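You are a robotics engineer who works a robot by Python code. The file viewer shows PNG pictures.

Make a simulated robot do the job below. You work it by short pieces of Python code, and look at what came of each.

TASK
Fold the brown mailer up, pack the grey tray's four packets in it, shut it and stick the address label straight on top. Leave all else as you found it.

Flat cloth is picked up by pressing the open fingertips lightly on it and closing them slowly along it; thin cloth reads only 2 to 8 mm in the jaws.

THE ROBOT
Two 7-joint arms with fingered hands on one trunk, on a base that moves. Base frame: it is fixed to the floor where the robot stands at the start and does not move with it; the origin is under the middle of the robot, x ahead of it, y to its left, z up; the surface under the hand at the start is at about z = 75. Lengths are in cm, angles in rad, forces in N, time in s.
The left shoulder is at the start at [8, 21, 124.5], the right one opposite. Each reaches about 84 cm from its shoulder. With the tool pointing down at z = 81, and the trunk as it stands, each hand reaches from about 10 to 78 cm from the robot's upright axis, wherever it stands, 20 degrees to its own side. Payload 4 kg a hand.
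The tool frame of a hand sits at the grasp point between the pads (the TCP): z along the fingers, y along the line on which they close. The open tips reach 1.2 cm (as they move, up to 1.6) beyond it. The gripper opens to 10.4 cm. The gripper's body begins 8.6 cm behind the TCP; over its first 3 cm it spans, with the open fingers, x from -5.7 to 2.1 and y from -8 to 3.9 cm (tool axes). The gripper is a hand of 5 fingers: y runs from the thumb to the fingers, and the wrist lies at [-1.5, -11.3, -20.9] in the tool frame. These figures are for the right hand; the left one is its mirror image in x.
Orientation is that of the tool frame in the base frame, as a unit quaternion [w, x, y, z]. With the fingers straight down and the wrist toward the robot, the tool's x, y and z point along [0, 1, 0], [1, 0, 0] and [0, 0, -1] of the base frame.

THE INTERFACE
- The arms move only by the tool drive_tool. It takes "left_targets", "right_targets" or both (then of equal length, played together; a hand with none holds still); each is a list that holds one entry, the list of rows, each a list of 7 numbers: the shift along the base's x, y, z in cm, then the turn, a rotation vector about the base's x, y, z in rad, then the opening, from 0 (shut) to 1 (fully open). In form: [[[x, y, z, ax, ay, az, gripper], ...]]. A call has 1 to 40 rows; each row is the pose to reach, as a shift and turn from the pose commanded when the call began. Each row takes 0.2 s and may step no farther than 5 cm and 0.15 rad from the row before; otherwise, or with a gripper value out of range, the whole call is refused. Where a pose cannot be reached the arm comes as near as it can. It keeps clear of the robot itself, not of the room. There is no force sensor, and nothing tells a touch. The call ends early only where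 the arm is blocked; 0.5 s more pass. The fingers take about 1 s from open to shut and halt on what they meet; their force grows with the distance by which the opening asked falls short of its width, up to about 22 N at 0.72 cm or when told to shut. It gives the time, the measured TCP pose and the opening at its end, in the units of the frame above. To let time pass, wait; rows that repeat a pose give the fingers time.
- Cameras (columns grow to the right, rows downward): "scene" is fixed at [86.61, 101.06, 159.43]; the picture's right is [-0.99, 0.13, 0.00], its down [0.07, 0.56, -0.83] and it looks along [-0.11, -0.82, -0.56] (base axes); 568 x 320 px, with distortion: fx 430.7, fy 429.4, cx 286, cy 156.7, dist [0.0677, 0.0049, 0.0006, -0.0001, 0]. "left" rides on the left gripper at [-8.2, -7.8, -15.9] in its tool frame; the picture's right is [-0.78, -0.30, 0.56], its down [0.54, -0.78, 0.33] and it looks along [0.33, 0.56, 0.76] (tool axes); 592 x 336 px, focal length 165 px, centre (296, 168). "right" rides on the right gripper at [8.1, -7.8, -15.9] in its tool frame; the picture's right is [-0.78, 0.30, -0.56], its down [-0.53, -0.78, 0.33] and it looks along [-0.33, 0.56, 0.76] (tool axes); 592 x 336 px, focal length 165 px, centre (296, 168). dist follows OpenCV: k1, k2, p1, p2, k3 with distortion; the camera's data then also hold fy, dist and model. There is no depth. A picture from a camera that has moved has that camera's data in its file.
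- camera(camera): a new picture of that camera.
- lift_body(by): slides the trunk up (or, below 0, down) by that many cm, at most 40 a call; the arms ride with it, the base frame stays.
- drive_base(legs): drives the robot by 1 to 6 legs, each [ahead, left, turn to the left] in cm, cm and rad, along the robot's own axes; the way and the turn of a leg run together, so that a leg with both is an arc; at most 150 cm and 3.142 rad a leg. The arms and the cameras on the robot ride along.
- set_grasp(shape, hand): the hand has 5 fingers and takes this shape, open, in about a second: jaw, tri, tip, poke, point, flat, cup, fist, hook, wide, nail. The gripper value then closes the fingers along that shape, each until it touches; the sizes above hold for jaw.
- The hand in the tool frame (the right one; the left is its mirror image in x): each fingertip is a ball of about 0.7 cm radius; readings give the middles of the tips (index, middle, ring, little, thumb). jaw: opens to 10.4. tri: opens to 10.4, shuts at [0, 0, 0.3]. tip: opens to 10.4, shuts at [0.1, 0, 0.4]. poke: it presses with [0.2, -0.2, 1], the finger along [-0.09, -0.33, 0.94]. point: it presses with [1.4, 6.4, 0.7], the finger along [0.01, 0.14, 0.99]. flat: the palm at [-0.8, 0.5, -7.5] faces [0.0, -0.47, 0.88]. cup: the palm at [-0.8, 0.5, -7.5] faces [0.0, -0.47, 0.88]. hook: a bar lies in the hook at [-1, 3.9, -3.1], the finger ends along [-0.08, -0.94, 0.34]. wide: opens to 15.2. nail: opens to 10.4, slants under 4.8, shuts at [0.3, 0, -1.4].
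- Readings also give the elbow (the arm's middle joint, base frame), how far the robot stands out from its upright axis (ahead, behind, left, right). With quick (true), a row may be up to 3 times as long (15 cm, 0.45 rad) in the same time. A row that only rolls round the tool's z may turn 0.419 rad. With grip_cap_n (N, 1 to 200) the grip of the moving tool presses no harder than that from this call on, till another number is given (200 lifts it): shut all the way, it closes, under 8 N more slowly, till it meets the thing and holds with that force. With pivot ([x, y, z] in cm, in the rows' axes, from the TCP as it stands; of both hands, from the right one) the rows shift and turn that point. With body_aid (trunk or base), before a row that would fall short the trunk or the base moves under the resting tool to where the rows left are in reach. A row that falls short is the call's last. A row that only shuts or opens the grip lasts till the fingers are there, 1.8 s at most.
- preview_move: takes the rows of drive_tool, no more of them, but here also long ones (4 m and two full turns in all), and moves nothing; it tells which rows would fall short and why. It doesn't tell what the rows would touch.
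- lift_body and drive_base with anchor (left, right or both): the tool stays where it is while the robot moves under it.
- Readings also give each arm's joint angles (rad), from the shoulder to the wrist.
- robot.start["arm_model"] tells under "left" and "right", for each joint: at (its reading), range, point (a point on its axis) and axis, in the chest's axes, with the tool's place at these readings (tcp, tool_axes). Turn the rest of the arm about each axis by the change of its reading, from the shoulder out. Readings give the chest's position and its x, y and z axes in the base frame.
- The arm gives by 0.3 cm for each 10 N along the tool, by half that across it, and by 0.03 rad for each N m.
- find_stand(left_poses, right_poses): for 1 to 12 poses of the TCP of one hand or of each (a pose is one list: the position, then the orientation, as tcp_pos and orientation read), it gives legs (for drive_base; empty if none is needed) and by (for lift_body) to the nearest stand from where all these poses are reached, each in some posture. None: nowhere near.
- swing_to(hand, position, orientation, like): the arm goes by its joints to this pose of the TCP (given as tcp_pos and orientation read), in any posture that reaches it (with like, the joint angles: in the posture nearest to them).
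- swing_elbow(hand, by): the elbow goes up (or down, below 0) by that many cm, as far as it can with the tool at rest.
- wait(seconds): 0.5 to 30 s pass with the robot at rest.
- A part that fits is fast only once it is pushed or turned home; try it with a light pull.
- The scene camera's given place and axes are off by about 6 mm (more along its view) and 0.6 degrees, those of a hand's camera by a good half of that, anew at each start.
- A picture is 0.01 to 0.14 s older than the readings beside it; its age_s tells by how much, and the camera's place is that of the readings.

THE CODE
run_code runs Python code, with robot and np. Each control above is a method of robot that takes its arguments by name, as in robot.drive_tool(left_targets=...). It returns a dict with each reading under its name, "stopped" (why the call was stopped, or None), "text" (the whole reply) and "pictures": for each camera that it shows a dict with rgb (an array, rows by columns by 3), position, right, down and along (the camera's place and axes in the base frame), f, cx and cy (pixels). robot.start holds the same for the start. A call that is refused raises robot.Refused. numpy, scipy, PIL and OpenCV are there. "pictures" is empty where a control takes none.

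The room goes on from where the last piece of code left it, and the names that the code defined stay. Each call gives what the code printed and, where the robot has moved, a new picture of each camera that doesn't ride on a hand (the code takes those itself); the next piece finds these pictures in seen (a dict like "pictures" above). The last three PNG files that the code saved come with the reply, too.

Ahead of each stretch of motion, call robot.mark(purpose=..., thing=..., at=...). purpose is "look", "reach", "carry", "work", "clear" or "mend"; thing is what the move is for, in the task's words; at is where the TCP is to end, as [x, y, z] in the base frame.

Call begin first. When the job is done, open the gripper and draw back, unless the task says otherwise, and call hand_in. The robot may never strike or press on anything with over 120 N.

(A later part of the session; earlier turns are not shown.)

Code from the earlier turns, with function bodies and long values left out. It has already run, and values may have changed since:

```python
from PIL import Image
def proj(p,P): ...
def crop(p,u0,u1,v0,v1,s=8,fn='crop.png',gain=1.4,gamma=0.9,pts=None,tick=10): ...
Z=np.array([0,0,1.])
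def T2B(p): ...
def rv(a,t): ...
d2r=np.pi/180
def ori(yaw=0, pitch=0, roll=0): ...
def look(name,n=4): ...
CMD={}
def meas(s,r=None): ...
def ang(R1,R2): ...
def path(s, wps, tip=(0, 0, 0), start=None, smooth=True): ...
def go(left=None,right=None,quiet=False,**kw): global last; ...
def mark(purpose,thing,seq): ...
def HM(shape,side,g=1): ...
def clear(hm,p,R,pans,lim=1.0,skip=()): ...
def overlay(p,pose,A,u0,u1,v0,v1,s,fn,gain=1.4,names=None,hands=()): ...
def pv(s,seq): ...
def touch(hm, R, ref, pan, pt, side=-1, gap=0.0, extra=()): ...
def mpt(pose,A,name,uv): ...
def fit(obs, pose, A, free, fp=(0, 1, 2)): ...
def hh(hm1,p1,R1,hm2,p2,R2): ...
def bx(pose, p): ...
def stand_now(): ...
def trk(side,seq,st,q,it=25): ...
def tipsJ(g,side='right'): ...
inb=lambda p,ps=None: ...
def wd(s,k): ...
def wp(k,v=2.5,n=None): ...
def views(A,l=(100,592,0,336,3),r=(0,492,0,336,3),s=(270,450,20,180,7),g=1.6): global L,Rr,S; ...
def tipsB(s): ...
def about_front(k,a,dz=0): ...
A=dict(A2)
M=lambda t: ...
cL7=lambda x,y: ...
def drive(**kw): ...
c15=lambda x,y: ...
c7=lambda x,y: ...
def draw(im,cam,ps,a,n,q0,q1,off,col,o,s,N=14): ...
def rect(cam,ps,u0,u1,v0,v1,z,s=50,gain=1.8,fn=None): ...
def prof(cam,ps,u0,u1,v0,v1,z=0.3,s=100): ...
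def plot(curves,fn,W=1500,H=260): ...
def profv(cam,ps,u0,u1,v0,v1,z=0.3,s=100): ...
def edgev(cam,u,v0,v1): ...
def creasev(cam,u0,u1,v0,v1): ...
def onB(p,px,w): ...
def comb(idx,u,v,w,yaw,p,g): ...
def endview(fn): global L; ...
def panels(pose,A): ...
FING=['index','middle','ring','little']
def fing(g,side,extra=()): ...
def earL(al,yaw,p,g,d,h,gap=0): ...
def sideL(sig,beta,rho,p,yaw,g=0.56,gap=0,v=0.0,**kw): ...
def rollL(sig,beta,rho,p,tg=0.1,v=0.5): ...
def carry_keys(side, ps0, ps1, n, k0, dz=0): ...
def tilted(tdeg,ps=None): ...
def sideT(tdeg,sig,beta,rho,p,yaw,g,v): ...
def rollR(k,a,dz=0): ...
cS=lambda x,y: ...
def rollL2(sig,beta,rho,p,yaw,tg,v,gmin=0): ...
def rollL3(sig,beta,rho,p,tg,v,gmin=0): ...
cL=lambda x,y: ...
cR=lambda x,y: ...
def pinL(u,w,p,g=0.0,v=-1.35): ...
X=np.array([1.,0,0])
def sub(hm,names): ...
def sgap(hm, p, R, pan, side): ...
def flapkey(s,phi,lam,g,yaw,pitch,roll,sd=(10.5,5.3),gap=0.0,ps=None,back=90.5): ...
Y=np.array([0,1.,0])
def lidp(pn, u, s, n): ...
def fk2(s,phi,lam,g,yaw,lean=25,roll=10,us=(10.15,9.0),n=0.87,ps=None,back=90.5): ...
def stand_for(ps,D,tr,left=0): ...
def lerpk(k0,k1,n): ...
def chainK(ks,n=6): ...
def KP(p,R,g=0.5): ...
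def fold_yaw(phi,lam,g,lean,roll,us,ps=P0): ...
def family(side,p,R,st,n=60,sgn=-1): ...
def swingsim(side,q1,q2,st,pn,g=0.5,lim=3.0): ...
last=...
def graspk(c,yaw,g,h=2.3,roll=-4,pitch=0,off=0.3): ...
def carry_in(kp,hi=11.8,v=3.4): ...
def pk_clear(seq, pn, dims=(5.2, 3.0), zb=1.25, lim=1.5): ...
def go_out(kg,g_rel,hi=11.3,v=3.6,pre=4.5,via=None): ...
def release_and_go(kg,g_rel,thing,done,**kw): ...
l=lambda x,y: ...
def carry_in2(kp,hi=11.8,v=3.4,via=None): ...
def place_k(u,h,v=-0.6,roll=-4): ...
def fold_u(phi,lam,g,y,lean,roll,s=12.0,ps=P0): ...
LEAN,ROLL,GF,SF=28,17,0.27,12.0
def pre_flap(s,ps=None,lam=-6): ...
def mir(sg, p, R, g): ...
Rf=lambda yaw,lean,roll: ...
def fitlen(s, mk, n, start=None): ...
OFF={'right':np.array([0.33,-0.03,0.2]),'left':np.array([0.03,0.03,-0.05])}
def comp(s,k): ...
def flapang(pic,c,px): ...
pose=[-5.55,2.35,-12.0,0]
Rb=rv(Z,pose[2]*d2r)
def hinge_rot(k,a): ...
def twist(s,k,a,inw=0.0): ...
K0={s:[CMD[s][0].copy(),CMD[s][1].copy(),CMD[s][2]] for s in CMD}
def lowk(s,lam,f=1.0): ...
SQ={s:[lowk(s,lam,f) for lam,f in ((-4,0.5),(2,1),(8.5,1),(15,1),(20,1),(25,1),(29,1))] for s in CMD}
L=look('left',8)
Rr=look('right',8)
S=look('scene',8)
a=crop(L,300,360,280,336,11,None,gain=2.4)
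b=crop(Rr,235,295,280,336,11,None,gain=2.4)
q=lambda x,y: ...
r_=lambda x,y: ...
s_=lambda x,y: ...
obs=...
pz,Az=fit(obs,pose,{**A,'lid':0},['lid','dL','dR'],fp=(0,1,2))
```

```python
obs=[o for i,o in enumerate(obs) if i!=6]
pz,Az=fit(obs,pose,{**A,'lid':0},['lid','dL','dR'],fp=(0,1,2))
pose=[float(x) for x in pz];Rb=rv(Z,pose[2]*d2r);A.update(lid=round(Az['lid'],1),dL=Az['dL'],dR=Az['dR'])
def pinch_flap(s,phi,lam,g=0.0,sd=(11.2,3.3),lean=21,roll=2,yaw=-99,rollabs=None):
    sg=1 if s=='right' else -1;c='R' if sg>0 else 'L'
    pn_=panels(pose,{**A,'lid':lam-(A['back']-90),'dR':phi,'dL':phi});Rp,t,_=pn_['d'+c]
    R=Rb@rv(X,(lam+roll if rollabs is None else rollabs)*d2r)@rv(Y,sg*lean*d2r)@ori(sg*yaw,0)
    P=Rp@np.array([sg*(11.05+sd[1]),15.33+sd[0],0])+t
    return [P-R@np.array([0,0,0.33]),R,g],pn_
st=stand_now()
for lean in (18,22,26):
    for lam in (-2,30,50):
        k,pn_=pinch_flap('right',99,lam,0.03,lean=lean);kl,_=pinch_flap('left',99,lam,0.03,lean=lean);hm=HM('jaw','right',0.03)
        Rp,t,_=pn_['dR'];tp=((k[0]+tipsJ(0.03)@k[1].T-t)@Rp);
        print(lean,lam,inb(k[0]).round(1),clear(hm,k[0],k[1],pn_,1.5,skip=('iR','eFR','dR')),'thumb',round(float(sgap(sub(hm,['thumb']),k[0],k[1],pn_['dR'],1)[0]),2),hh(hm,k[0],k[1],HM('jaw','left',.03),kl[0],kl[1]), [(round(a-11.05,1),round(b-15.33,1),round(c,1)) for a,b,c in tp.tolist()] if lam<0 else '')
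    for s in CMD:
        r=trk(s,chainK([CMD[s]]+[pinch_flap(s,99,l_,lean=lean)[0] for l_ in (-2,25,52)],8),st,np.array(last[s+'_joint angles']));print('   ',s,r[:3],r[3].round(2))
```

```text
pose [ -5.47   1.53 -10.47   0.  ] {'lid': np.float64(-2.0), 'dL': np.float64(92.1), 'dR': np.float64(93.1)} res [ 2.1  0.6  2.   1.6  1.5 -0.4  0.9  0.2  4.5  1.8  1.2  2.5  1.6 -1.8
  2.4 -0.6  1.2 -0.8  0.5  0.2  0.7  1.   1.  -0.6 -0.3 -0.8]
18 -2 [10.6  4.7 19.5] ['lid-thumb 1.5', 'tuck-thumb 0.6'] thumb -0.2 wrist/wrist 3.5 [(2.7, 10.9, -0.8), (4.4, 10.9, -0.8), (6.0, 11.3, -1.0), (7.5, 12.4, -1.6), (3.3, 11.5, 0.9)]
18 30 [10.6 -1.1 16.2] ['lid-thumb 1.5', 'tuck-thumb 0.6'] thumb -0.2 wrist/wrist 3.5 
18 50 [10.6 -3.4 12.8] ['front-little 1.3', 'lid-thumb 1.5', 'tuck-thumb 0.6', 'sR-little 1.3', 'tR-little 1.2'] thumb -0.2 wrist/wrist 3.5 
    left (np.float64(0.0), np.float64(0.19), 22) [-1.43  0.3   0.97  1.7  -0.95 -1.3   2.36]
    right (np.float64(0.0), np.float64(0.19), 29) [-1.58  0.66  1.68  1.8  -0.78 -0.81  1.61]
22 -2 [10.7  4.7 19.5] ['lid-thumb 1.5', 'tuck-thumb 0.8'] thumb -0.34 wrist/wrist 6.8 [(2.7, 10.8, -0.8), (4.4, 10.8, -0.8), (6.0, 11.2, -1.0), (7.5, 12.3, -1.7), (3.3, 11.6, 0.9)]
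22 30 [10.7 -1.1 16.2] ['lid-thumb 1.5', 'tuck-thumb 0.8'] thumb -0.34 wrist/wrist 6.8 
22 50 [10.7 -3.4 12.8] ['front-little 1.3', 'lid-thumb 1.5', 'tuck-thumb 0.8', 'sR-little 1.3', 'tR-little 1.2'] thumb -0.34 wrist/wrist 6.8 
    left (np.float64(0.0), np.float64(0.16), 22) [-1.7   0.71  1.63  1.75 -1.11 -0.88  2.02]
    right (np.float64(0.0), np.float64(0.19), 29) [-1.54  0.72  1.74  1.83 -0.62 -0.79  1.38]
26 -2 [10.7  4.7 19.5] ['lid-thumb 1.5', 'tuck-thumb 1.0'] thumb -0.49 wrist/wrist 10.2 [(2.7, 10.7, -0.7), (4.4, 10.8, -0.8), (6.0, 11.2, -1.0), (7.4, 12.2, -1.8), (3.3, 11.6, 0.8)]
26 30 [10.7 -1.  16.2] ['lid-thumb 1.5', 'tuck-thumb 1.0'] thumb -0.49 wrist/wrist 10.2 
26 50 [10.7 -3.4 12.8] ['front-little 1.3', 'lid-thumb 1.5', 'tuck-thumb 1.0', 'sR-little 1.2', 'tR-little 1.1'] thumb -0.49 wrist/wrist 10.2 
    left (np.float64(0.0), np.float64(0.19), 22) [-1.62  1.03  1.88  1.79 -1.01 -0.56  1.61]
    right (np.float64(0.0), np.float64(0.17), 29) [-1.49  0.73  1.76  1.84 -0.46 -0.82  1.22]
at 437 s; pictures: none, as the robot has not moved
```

```python
KP_={s:comp(s,pinch_flap(s,99,-3,0.13,sd=(11.5,3.3),lean=20)[0]) for s in CMD}
SQ={s:path(s,[wp(KP_[s],1.0,7)]) for s in CMD};n=max(len(q) for q in SQ.values());SQ={s:fitlen(s,SQ[s],n) for s in CMD}
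pn=panels(pose,{**A,'lid':-3,'dR':93,'dL':93})
for s in CMD:
    c='dR' if s=='right' else 'dL'
    print(s,pv(s,SQ[s]))
    for k in SQ[s]:
        hm=HM('jaw',s,k[2]);p=k[0]+OFF[s];print('  ',inb(p).round(1),'fing',round(float(sgap(fing(k[2],s),p,k[1],pn[c],-1)[0]),1),'thumb',round(float(sgap(sub(hm,['thumb']),p,k[1],pn[c],1)[0]),1),clear(hm,p,k[1],pn,0.8,skip=(c,)))
```

```text
left every row is in reach
   [-10.5   2.7  17.5] fing -0.2 thumb 0.1 []
   [-10.5   3.1  17.9] fing -0.1 thumb 0.2 []
   [-10.5   3.4  18.3] fing -0.1 thumb 0.3 []
   [-10.6   3.8  18.7] fing -0.1 thumb 0.4 []
   [-10.6   4.2  19.1] fing -0.0 thumb 0.4 []
   [-10.6   4.5  19.5] fing -0.0 thumb 0.5 []
   [-10.6   4.9  19.8] fing -0.0 thumb 0.5 ['tuck-thumb 0.5']
right every row is in reach
   [ 9.9  2.2 17.4] fing -0.6 thumb 0.6 []
   [10.   2.7 17.8] fing -0.5 thumb 0.7 []
   [10.2  3.1 18.2] fing -0.4 thumb 0.7 []
   [10.3  3.6 18.6] fing -0.3 thumb 0.6 []
   [10.4  4.  19. ] fing -0.2 thumb 0.6 []
   [10.5  4.4 19.4] fing -0.1 thumb 0.6 []
   [10.6  4.9 19.8] fing -0.0 thumb 0.5 ['tuck-thumb 0.5']
at 437 s; pictures: scene
```

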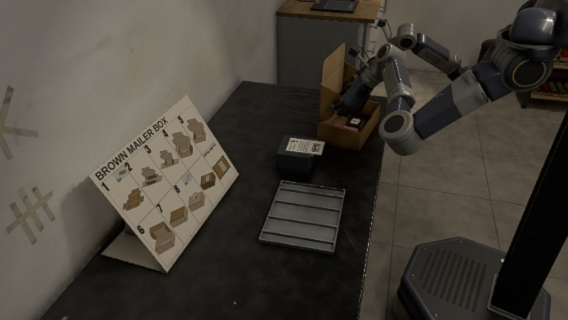

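```python
pose=[*map(float,bx(pose,(-0.15,0,0))[:2]),pose[2],0]
KP_={s:comp(s,pinch_flap(s,99,-3,0.13,sd=(11.5,3.4),lean=20)[0]) for s in CMD}
SQ={s:path(s,[wp(KP_[s],1.0,7)]) for s in CMD};n=max(len(q) for q in SQ.values());SQ={s:fitlen(s,SQ[s],n)+[[KP_[s][0],KP_[s][1],0.0]] for s in CMD}
mark('mend','brown mailer: pinch the dust flaps',SQ['right'])
go(SQ['left'],SQ['right'],grip_cap_n=14)
for s in ('left','right'): print(tipsB(s))
A.update(lid=-3,dR=99,dL=99)
views(A,l=(220,400,120,336,4.5),r=(190,370,120,336,4.5),s=(290,400,30,160,8),g=2.0)
```

```text
stopped: None t 440.3
left [-15.29   8.12  19.89] y [-0.94  0.01 -0.33] z [ 0.33 -0.08 -0.94] w 1.27 q [ 0.01  1.35 -1.    0.72  0.8  -2.02  2.33] elb [-35. -10.  37.]
right [ 5.85  4.53 19.87] y [ 0.88 -0.33 -0.33] z [-0.34  0.05 -0.94] w 1.19 q [-0.05  1.28 -0.6   0.65  0.33 -2.01  1.95] elb [  7. -23.  35.]
left err [-0.06 -0.04 -0.01] 0.007 tips [[-0.4, 1.07, 0.35], [1.07, 1.4, 0.34], [2.75, 1.01, 0.03], [4.13, 1.16, -1.23], [-0.04, -0.37, 0.0]]
right err [0.47 0.17 0.22] 0.006 tips [[0.64, 1.04, 0.3], [-1.08, 1.34, 0.37], [-2.77, 0.92, 0.06], [-4.12, 0.92, -1.31], [-0.08, -0.55, 0.06]]
[[-11.65   4.91  19.18]
 [-11.74   3.41  19.18]
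 [-11.23   1.82  19.72]
 [-11.58   0.45  20.95]
 [-10.37   4.8   20.01]]
[[11.69  5.46 19.2 ]
 [11.68  3.71 19.15]
 [11.14  2.12 19.71]
 [11.4   0.81 21.1 ]
 [10.19  5.02 20.  ]]
at 440 s; pictures: scene, a.png, b.png, c.png
```

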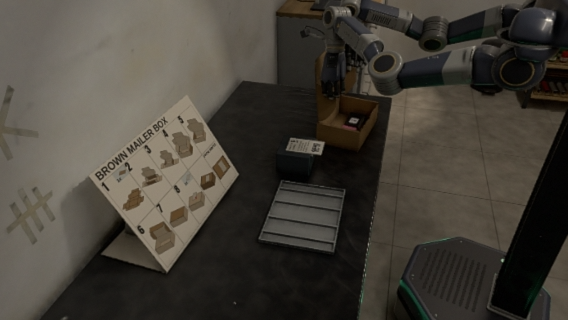

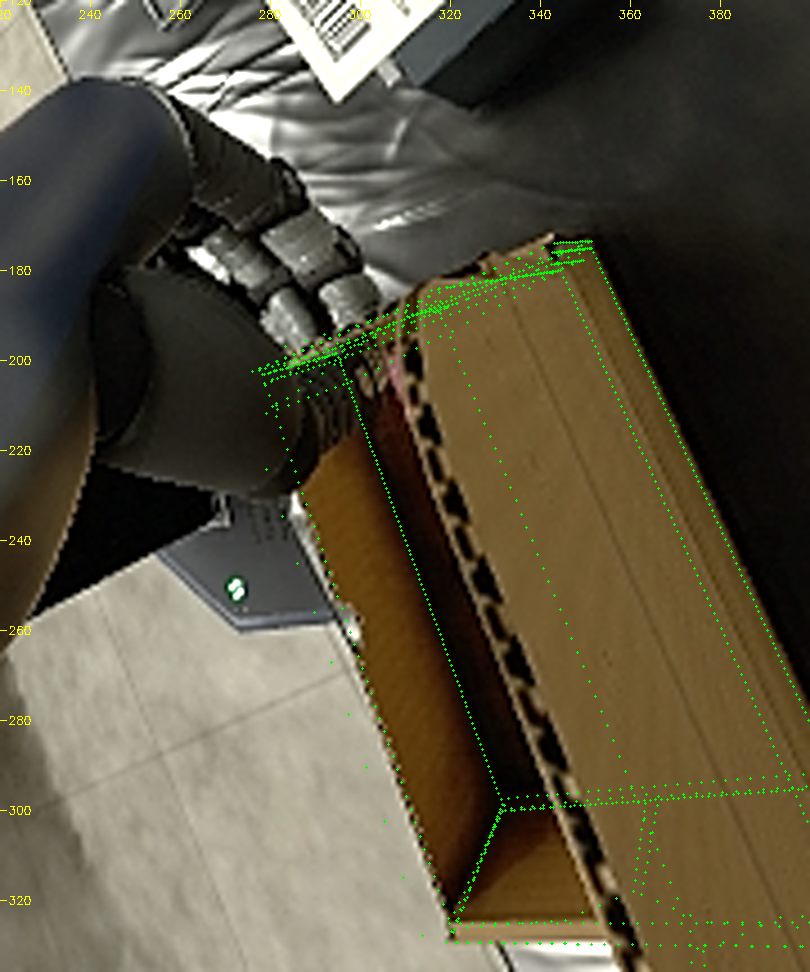

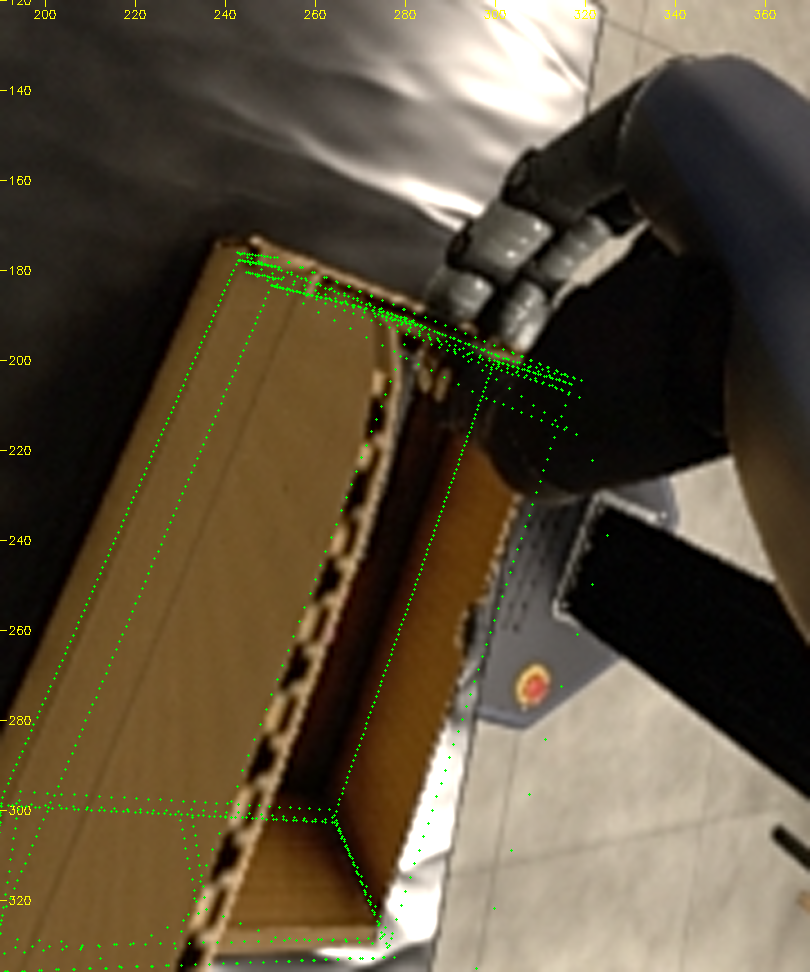

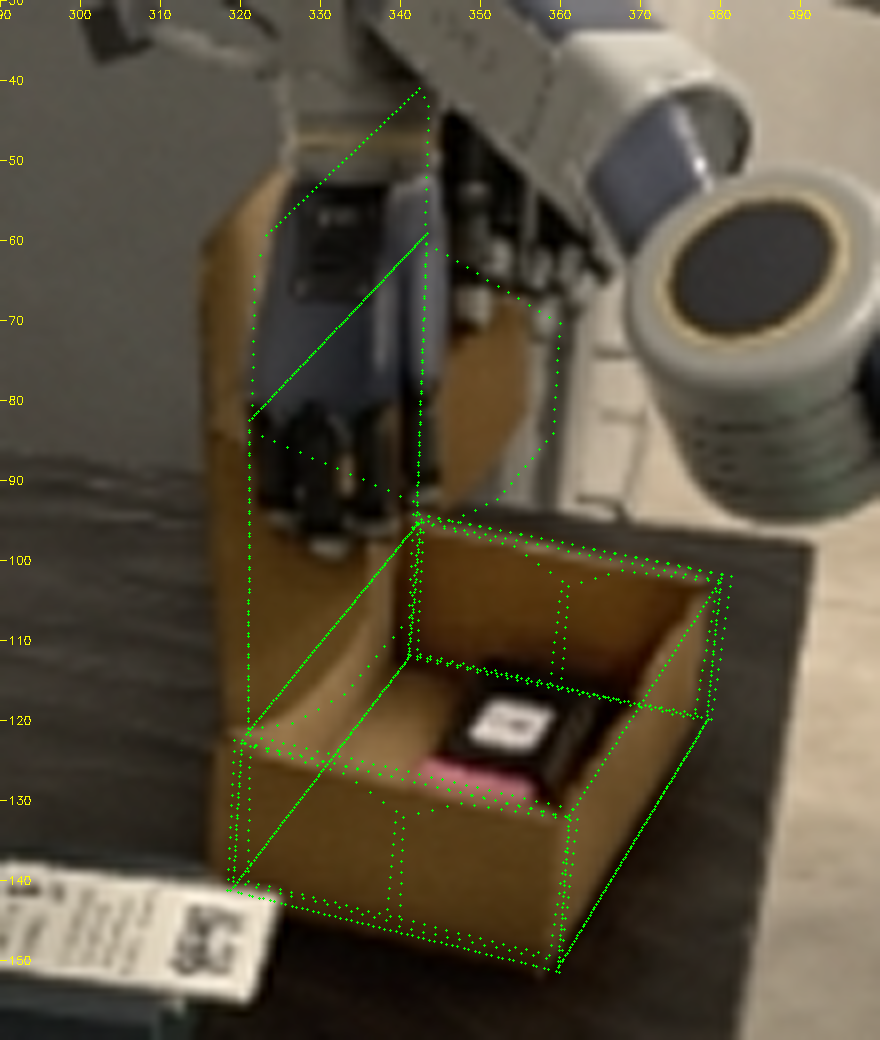

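```python
L=look('left',8);Rr=look('right',8);S=look('scene',8)
q=lambda x,y:(220+x/4.5,120+y/4.5);r_=lambda x,y:(190+x/4.5,120+y/4.5);s_=lambda x,y:(290+x/8,30+y/8)
obs=[(L,'tR',(19.8,-7.75),q(449,941)),(Rr,'tL',(-19.8,-7.75),r_(381,940)),(L,'tL',(-19.8,7.75),q(552,235)),(Rr,'tR',(19.8,7.75),r_(255,237)),(L,'base',(-12.25,7.75),q(592,240)),(Rr,'base',(12.25,7.75),r_(216,240)),
(L,'lid',(-11.05,30.15),q(490,257)),(Rr,'lid',(11.05,30.15),r_(318,270)),(S,'tL',(-19.8,7.75),s_(220,735)),(S,'tL',(-19.8,-7.75),s_(555,828)),(S,'base',(-12.2,-7.7),s_(546,975)),(S,'tR',(19.8,-7.75),s_(722,580))]
pz,Az=fit(obs,pose,A,['lid'],fp=(0,1,2));print(np.round(pose,2))
Az.update(dR=92,dL=92)
overlay(L,pz,Az,270,370,160,240,9,'a.png',2.4,names=('dL','tL','lid','base'));overlay(Rr,pz,Az,225,325,160,240,9,'b.png',2.4,names=('dR','tR','lid','base'));overlay(S,pz,Az,305,390,40,158,8,'c.png',2.2)
for s in CMD:
    p,R=meas(s);Rp,t,_=panels(pz,Az)['dR' if s=='right' else 'dL'];tp=(p+np.array(last[s+'_fingertips'])@R.T-t)@Rp
    print(s,[(round(abs(a)-11.05,1),round(b-15.33,1),round(c,2)) for a,b,c in tp.tolist()])
```

```text
pose [-5.36  2.07 -9.31  0.  ] {'lid': np.float64(-7.9)} res [ 4.2  2.9  2.   2.5  2.   0.6  0.9  2.3  1.  -0.9  1.5  0.8  2.4  0.5
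  0.8  3.4  1.   0.7  2.1 -1.6  0.9 -0.9 -0.6 -1.3]
[ -5.62   1.55 -10.47   0.  ]
left [(4.3, 10.8, -0.82), (5.8, 10.6, -0.99), (7.5, 11.0, -0.57), (9.0, 12.0, -1.0), (4.6, 11.6, 0.45)]
right [(4.3, 10.9, -0.73), (6.0, 10.6, -0.75), (7.6, 10.9, -0.23), (9.1, 12.1, -0.52), (4.8, 11.6, 0.76)]
at 440 s; pictures: a.png, b.png, c.png
```

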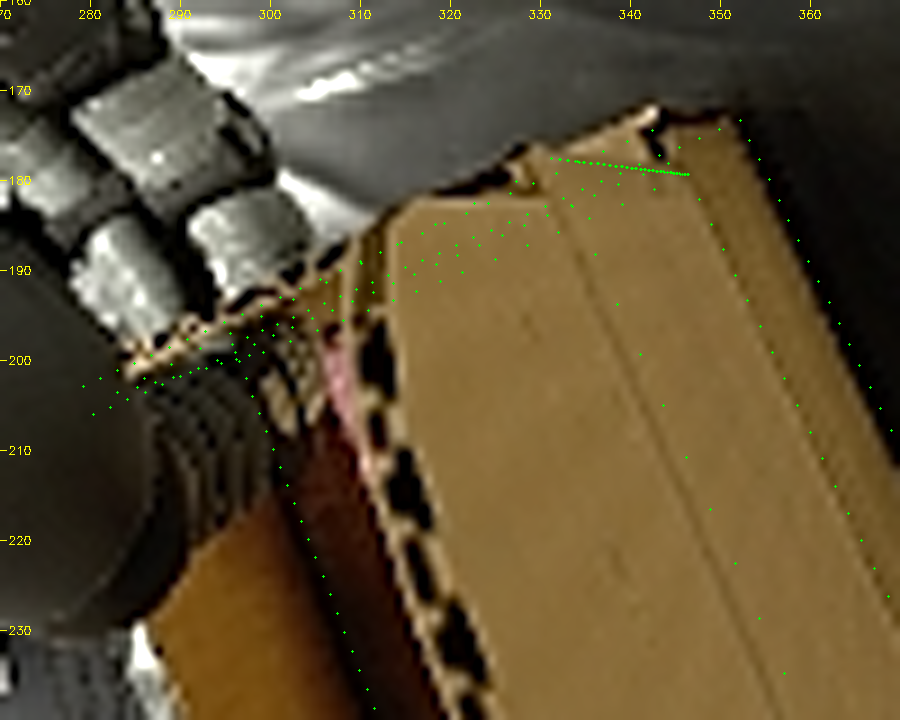

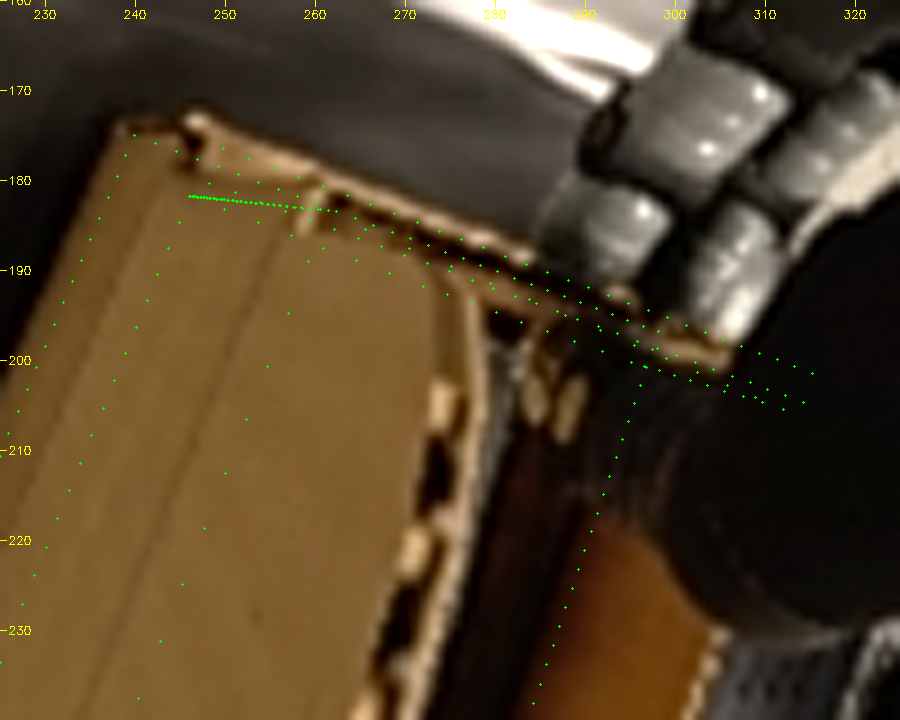

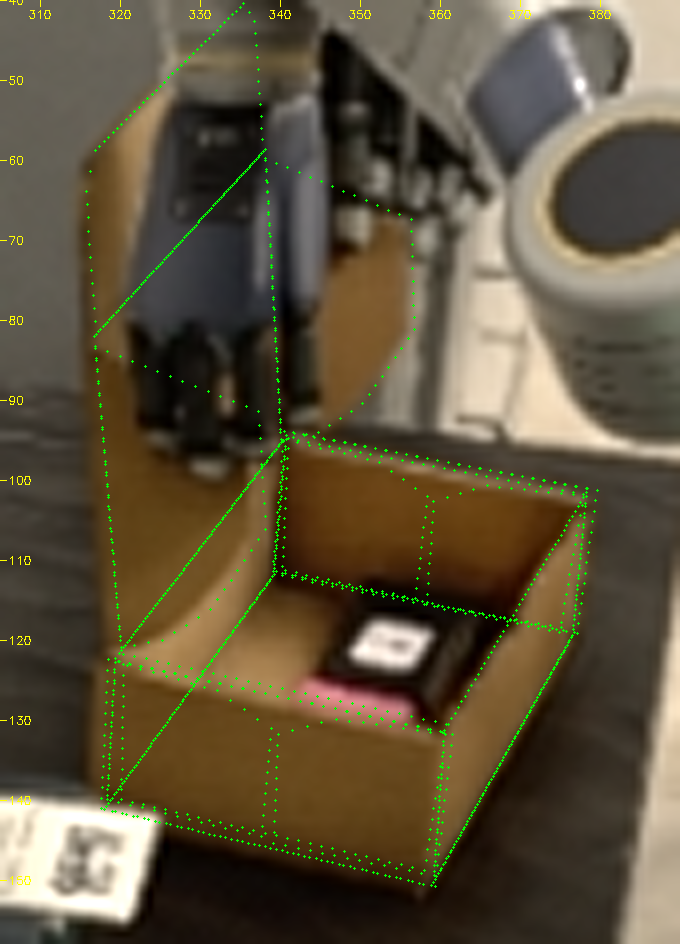

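```python
pose=[-5.45,2.1,-10.3,0];Rb=rv(Z,pose[2]*d2r);A.update(lid=-7.5)
K0={s:[CMD[s][0].copy(),CMD[s][1].copy(),0.0] for s in CMD}
def lowk(s,lam,f=1.0):
    sg=1 if s=='right' else -1;return hinge_rot([K0[s][0]-Rb@X*sg*0.6*f,K0[s][1],0.0],lam+7.5)
for lam in (44,48,52):
    pn_=panels(pose,{**A,'lid':lam,'dR':98,'dL':98})
    print(lam,[clear(HM('jaw',s,0.03),lowk(s,lam)[0]+OFF[s],lowk(s,lam)[1],pn_,2.0,skip=('lid','tuck','dR','dL','iR','iL','eFR','eFL')) for s in CMD])
print(hh(HM('jaw','left',.03),*lowk('left',0)[:2],HM('jaw','right',.03),*lowk('right',0)[:2]))
SQ={s:[lowk(s,lam,f) for lam,f in ((-6.5,0.55),(-3.5,1),(1,1),(6,1),(11.5,1),(17,1),(22,1))] for s in CMD}
for s in CMD: print(pv(s,SQ[s]+[lowk(s,l_) for l_ in (28,35,42,48)]))
robot.mark(purpose='work',thing='brown mailer: bring the lid down with the dust flaps inside',at=[float(v) for v in T2B(lowk('right',48)[0]).round(1)])
go(SQ['left'],SQ['right'])
for s in ('left','right'): print(tipsB(s))
A.update(lid=22,dR=97,dL=97)
views(A,l=(220,420,120,336,4.5),r=(170,370,120,336,4.5),s=(290,400,30,160,8),g=2.0)
```

```text
44 [['front-little 1.3', 'sL-little 1.5', 'tL-little 1.3'], ['front-little 1.4', 'sR-little 1.5', 'tR-little 1.4']]
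48 [['front-little 0.3', 'sL-little 0.4', 'tL-little 0.3'], ['front-little 0.3', 'sR-little 0.5', 'tR-little 0.4']]
52 [['front-little -0.6', 'sL-little -0.3', 'tL-little -0.3'], ['front-little -0.7', 'sR-little -0.3', 'tR-little -0.4']]
wrist/wrist 3.6
every row is in reach
every row is in reach
stopped: None t 442.2
left [-15.54   2.57  16.77] y [-0.91  0.19 -0.37] z [ 0.41  0.38 -0.83] w 1.0 q [ 0.27  1.03 -1.24  1.53  0.49 -1.93  2.8 ] elb [-42. -13.  29.]
right [ 4.27 -0.84 16.98] y [ 0.91 -0.15 -0.38] z [-0.25  0.51 -0.82] w 0.79 q [ 0.31  0.82 -0.94  1.57  0.21 -1.88  2.32] elb [ 13. -33.  24.]
left err [ 0.09 -0.08  0.06] 0.006 tips [[-0.58, 1.14, 0.25], [1.07, 1.24, 0.36], [2.77, 0.8, 0.02], [4.2, 0.99, -1.26], [-0.04, -0.37, 0.0]]
right err [ 0.44 -0.03  0.52] 0.011 tips [[0.6, 0.93, 0.37], [-1.04, 1.06, 0.33], [-2.77, 0.54, 0.16], [-4.15, 0.71, -1.3], [0.14, -0.51, 0.08]]
[[-11.06  -0.68  16.39]
 [-10.89  -2.11  15.57]
 [-10.35  -3.79  15.29]
 [-10.76  -5.64  15.68]
 [ -9.67  -1.31  16.92]]
[[10.92 -0.44 16.58]
 [10.79 -1.92 15.87]
 [10.09 -3.55 15.47]
 [10.52 -5.44 16.03]
 [ 9.61 -1.   17.17]]
at 442 s; pictures: scene, a.png, b.png, c.png
```

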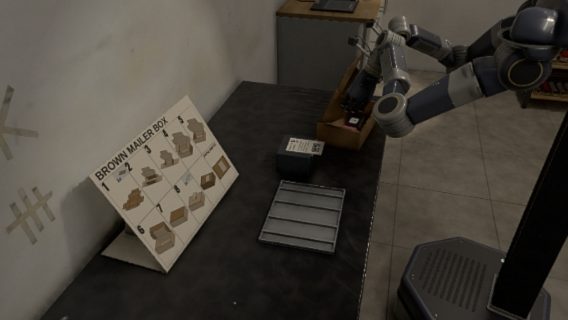

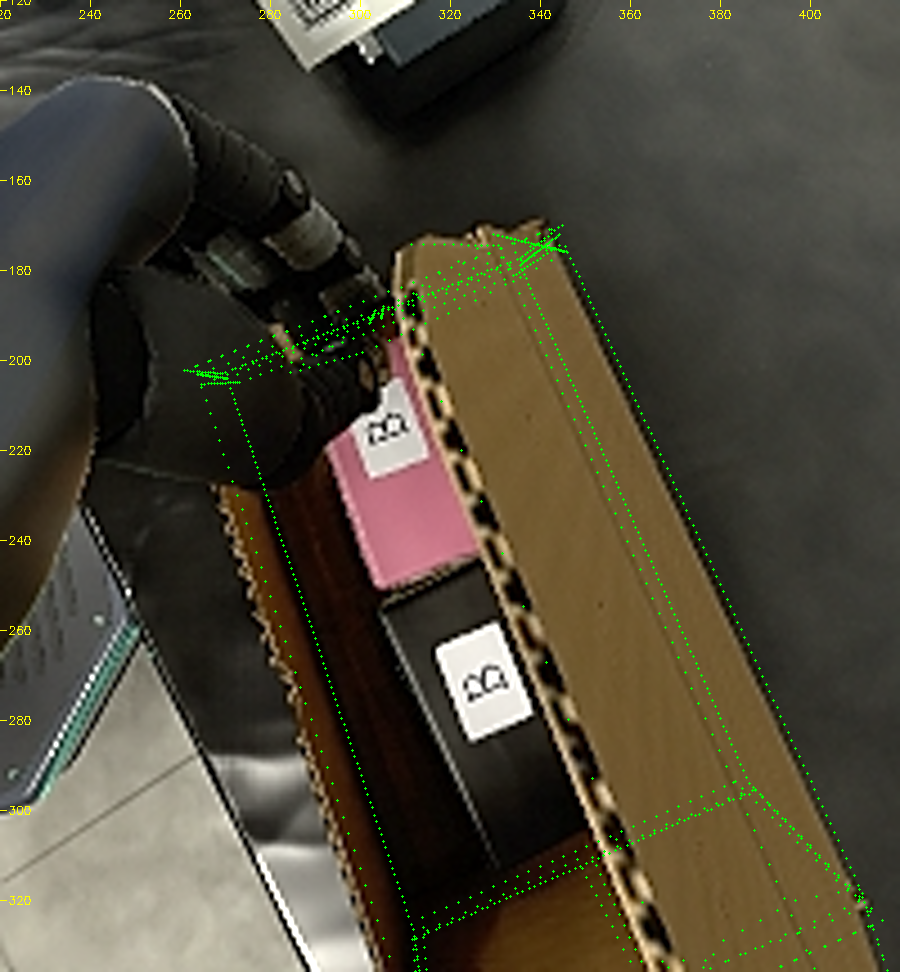

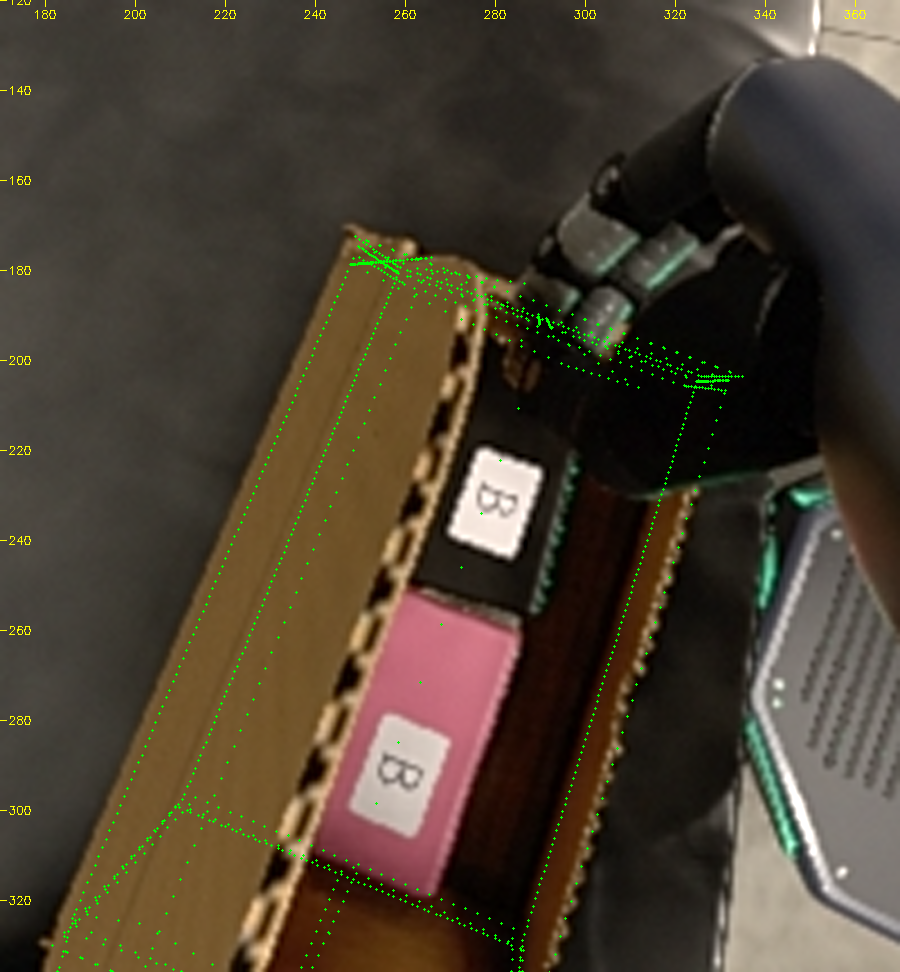

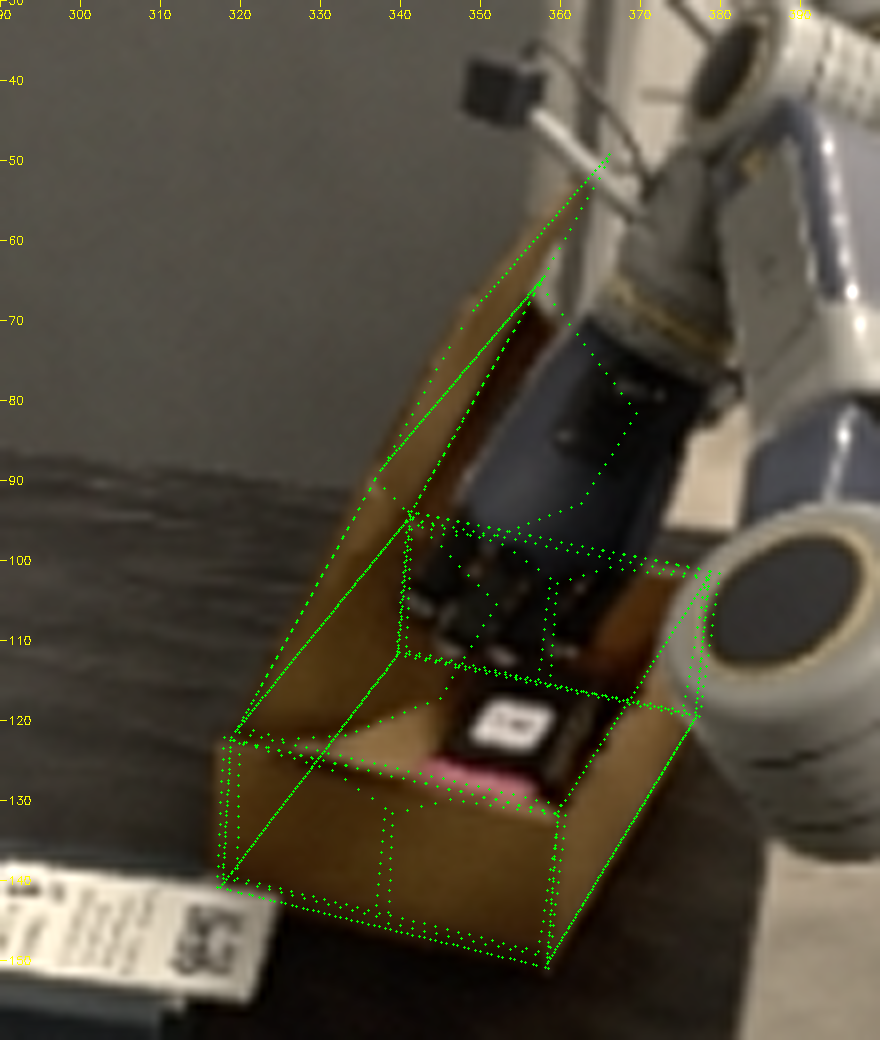

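```python
SQ={s:[lowk(s,lam) for lam in (27,33,39,43.5,46)] for s in CMD}
go(SQ['left'],SQ['right'])
for s in ('left','right'): print(tipsB(s))
A.update(lid=45.5,dR=99,dL=99)
views(A,l=(220,440,100,336,4),r=(150,370,100,336,4),s=(290,400,40,160,8),g=2.0)
```

```text
stopped: None t 443.8
left [-16.07  -0.3   12.4 ] y [-0.88  0.33 -0.33] z [ 0.47  0.67 -0.57] w 0.99 q [ 0.43  0.66 -1.52  1.72 -0.2  -1.75  2.99] elb [-45. -21.  21.]
right [ 3.68 -3.4  12.57] y [ 0.94 -0.   -0.34] z [-0.2   0.79 -0.57] w 0.58 q [ 0.72  0.35 -1.34  1.81 -0.35 -1.39  2.44] elb [  9. -46.  16.]
left err [ 0.05 -0.17  0.03] 0.006 tips [[-0.58, 1.14, 0.25], [1.07, 1.24, 0.36], [2.77, 0.8, 0.02], [4.2, 0.99, -1.26], [-0.07, -0.35, 0.14]]
right err [0.34 0.1  0.4 ] 0.006 tips [[0.6, 0.93, 0.37], [-1.04, 1.06, 0.33], [-2.77, 0.54, 0.16], [-4.15, 0.71, -1.3], [0.14, -0.51, 0.08]]
[[-11.08  -3.51  12.32]
 [-10.89  -4.47  10.98]
 [-10.35  -5.89  10.05]
 [-10.75  -7.74   9.65]
 [ -9.66  -4.17  12.49]]
[[10.79 -2.96 12.49]
 [10.67 -4.02 11.25]
 [ 9.98 -5.35 10.22]
 [10.42 -7.3   9.97]
 [ 9.49 -3.71 12.8 ]]
at 444 s; pictures: scene, a.png, b.png, c.png
```

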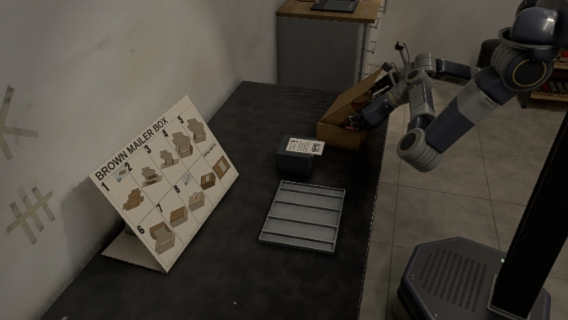

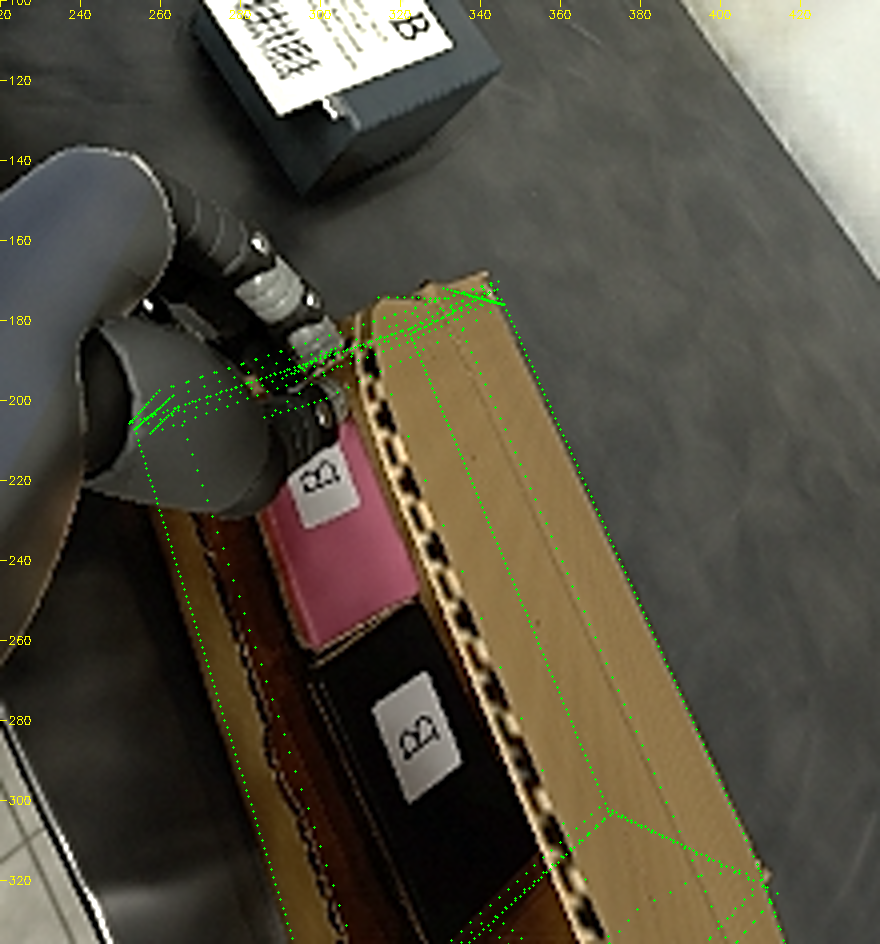

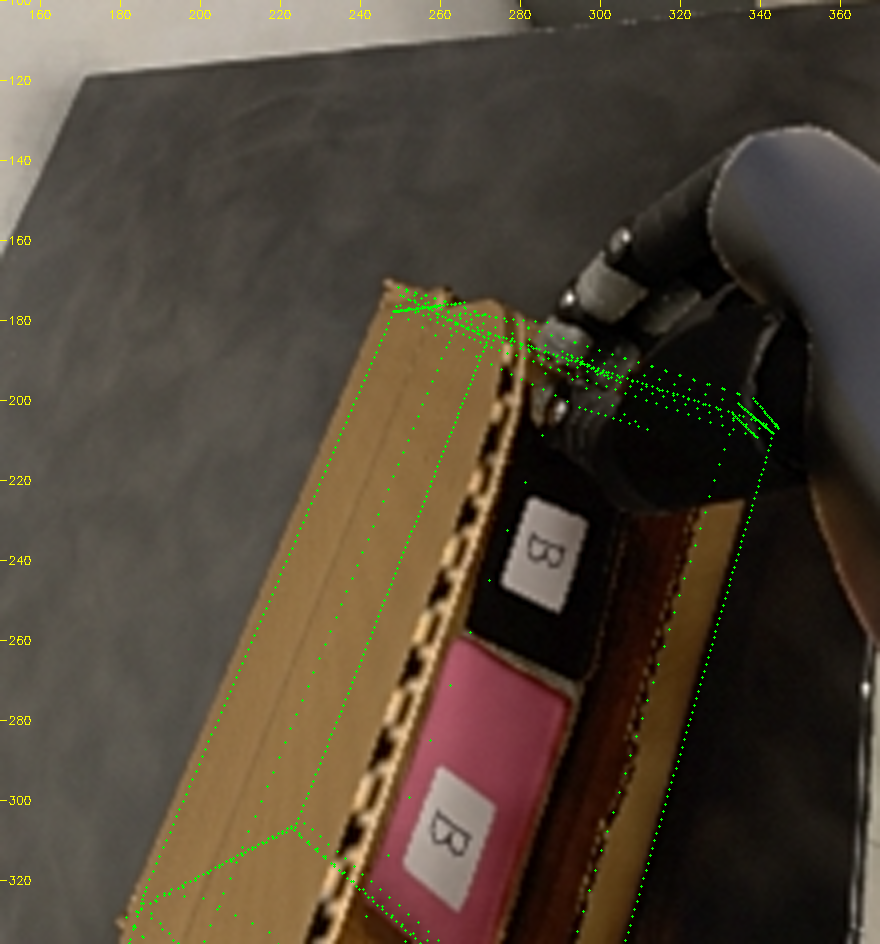

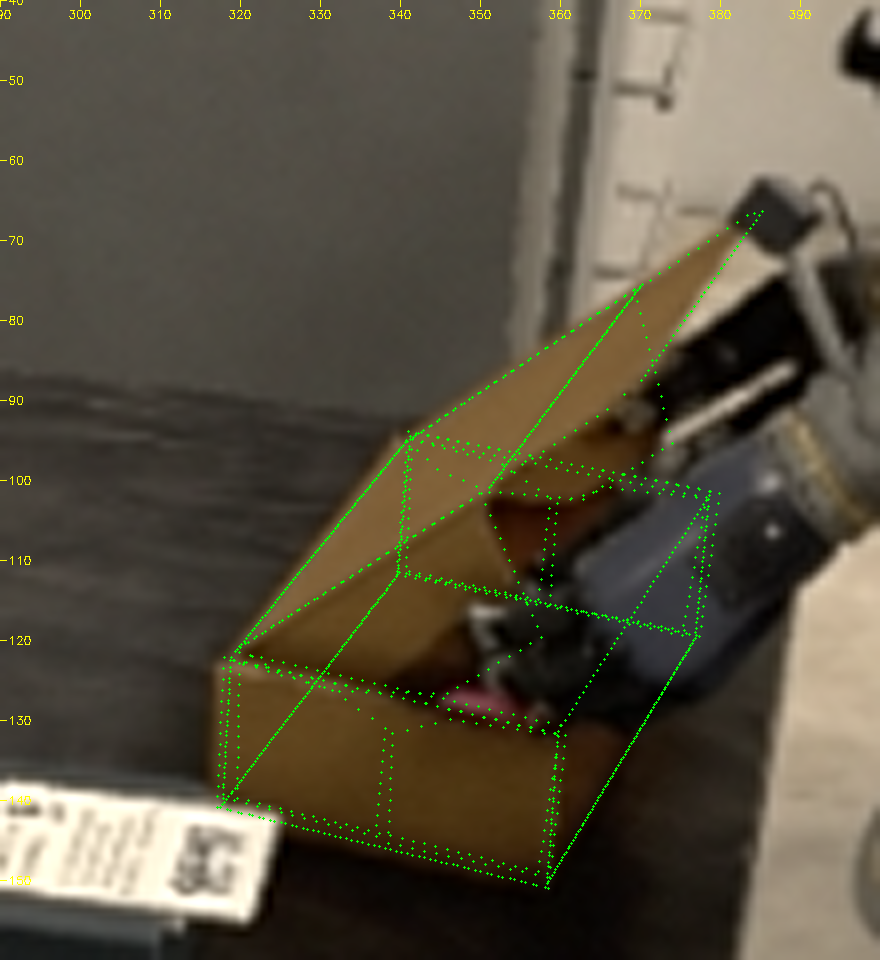

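```python
A.update(lid=45,dR=90,dL=90,front=92.5)
def PN(lam,phi): return panels(pose,{**A,'lid':lam-(A['back']-90),'tuck':phi})
def lidk(lam,yaw,lean,pitch,u=0.0,s=6.0,gap=0.0,side='left',phi=0,g=0.0):
    sg=1 if side=='right' else -1
    R=Rb@rv(Y,sg*lean*d2r)@ori(yaw,pitch);pn_=PN(lam,phi);hm=HM('jaw',side,g)
    return [touch(sub(hm,FING+['thumb']),R,tipsJ(g,side)[4],pn_['lid'],(u,15.33+s),-1,gap),R,g]
def tuck_pinch(lam,phi,pitch,g=0.0,u=1.0,d=5.9,yaw=0):
    R=Rb@ori(yaw,pitch);Rp,t,_=PN(lam,phi)['tuck'];return [Rp@np.array([u,30.15+d,0])+t-R@[0,0,0.33],R,g]
def tuck_push(lam,phi,pitch,g,u=2.1,d=5.6,yaw=0,gap=0.0):
    R=Rb@ori(yaw,pitch);return [touch(fing(g,'right'),R,tipsJ(g)[1],PN(lam,phi)['tuck'],(u,30.15+d),-1,gap),R,g]
RK=[(45,0,tuck_pinch(45,0,55)),(45,30,tuck_pinch(45,30,66)),(45,62,tuck_pinch(45,62,74)),(45,80,tuck_push(45,80,70,.25,d=6.1)),(50,100,tuck_push(50,100,62,.25,d=5.8)),(56,113,tuck_push(56,113,56,.25,d=5.4)),(66,108,tuck_push(66,108,56,.25,d=4.6))]
st=stand_now()
for lam,phi,k in RK:
    hm=HM('jaw','right',k[2]);print(lam,phi,inb(k[0]).round(1),clear(hm,k[0],k[1],PN(lam,phi),1.5),'thumb',np.round(sgap(sub(hm,['thumb']),k[0],k[1],PN(lam,phi)['tuck'],1)[0],2),'wd %.0f'%wd('right',k))
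r=trk('right',chainK([CMD['right'],RK[0][2]],10),st,np.array(last['right_joint angles']));print(r[:3],r[3].round(2))
for _,_,k in RK: r=trk('right',[k],st,r[3]);print(r[:3],r[3].round(2))
for yaw,lean,pitch in ((0,20,-5),(0,35,0),(20,30,-10),(40,30,-15),(-20,20,0),(-40,10,0),(20,45,-10)):
    o=[];hhm=99
    for lam,phi,kr in RK+[(90,90,None)]:
        k=lidk(lam,yaw,lean,pitch,phi=phi);hm=HM('jaw','left',0)
        if kr is not None: hhm=min(hhm,float(hh(hm,k[0],k[1],HM('jaw','right',kr[2]),kr[0],kr[1]).split()[-1]))
        if lam in(45,66,90) and phi in(0,108,90): o.append((lam,sgap(hm,k[0],k[1],PN(lam,phi)['lid'],-1)[1:],clear(hm,k[0],k[1],PN(lam,phi),2.0,skip=('lid','back'))))
    k=lidk(45,yaw,lean,pitch);r=trk('left',chainK([CMD['left'],k],12),st,np.array(last['left_joint angles']))
    print(yaw,lean,pitch,'hh',hhm,'rot %.0f'%(ang(CMD['left'][1],k[1])/d2r),'wd %.0f'%wd('left',k),r[0],r[3].round(1),[(a,str(b[0]),b[1].tolist(),c) for a,b,c in o])
```

```text
45 0 [ 1.  -7.4 22.7] ['tuck-index -0.1'] thumb -0.06 wd 30
45 30 [ 1.  -8.9 20. ] ['tuck-index -0.1'] thumb -0.06 wd 34
45 62 [ 1.  -8.9 16.7] ['tuck-thumb -0.6'] thumb -0.64 wd 40
45 80 [ 1.  -9.5 13.8] ['tuck-middle 0.0'] thumb 1.72 wd 40
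50 100 [ 1.  -8.7 11.2] ['tuck-middle 0.0'] thumb 1.78 wd 40
56 113 [ 1.  -8.   9.6] ['front-thumb 0.9', 'tuck-middle 0.0'] thumb -12.82 wd 40
66 108 [ 1.  -8.8  8. ] ['front-middle 0.7', 'tuck-middle 0.0'] thumb -12.84 wd 41
(np.float64(0.0), np.float64(0.6), 39) [ 0.33 -0.2  -0.86  1.96 -1.23 -0.45  1.02]
(np.float64(0.0), np.float64(0.6), 47) [ 0.33 -0.2  -0.86  1.96 -1.23 -0.45  1.02]
(np.float64(0.0), np.float64(0.76), 50) [-0.24 -0.24 -0.36  1.8  -2.1  -0.54  1.96]
(np.float64(0.0), np.float64(0.57), 47) [-0.85 -0.2   0.13  1.56 -2.29 -0.84  2.27]
(np.float64(0.0), np.float64(0.72), 47) [-1.11 -0.23  0.31  1.53 -2.14 -0.89  2.2 ]
(np.float64(0.0), np.float64(0.75), 47) [-1.12 -0.22  0.33  1.55 -1.97 -0.79  2.08]
(np.float64(0.0), np.float64(0.8), 47) [-1.06 -0.2   0.31  1.56 -1.83 -0.7   1.95]
(np.float64(0.0), np.float64(0.79), 47) [-1.08 -0.21  0.3   1.52 -1.88 -0.74  2.02]
0 20 -5 hh 4.0 rot 93 wd 47 0.0 [-0.1  0.7 -0.4  1.2  0.2 -1.2  0.7] [(45, 'thumb', [0.0, 21.3], []), (66, 'ring', [-2.6, 19.5], []), (90, 'ring', [-2.6, 19.7], [])]
0 35 0 hh 4.1 rot 86 wd 45 0.0 [ 0.1  0.6 -0.5  1.3  0.4 -1.   0.7] [(45, 'thumb', [0.0, 21.3], ['tuck-wrist 0.9', 'dL-palm 1.9']), (66, 'ring', [-2.4, 19.3], []), (90, 'ring', [-2.4, 19.7], [])]
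20 30 -10 hh 7.6 rot 77 wd 48 0.0 [-0.1  0.8 -0.3  1.1  0.3 -1.3  0.9] [(45, 'ring', [-2.7, 19.8], []), (66, 'ring', [-2.7, 20.2], []), (90, 'ring', [-2.7, 20.7], [])]
40 30 -15 hh 9.1 rot 67 wd 51 0.0 [-0.3  0.9  0.1  1.   0.1 -1.5  1.1] [(45, 'little', [-4.5, 21.1], []), (66, 'little', [-4.5, 21.7], []), (90, 'ring', [-2.6, 21.8], [])]
-20 20 0 hh 1.2 rot 108 wd 46 0.0 [ 0.1  0.7 -0.7  1.3  0.5 -1.   0.4] [(45, 'thumb', [0.0, 21.3], []), (66, 'thumb', [-0.0, 21.3], []), (90, 'ring', [-2.0, 18.9], [])]
-40 10 0 hh 0.1 rot 130 wd 47 0.0 [ 0.2  0.9 -0.9  1.2  0.8 -1.   0. ] [(45, 'thumb', [0.0, 21.3], []), (66, 'thumb', [-0.0, 21.3], []), (90, 'middle', [0.1, 19.5], [])]
20 45 -10 hh 9.5 rot 75 wd 48 0.0 [ 0.   0.7 -0.3  1.1  0.6 -1.2  0.9] [(45, 'little', [-4.1, 19.3], []), (66, 'little', [-4.1, 19.9], []), (90, 'little', [-4.1, 20.9], [])]
at 444 s; pictures: none, as the robot has not moved
```

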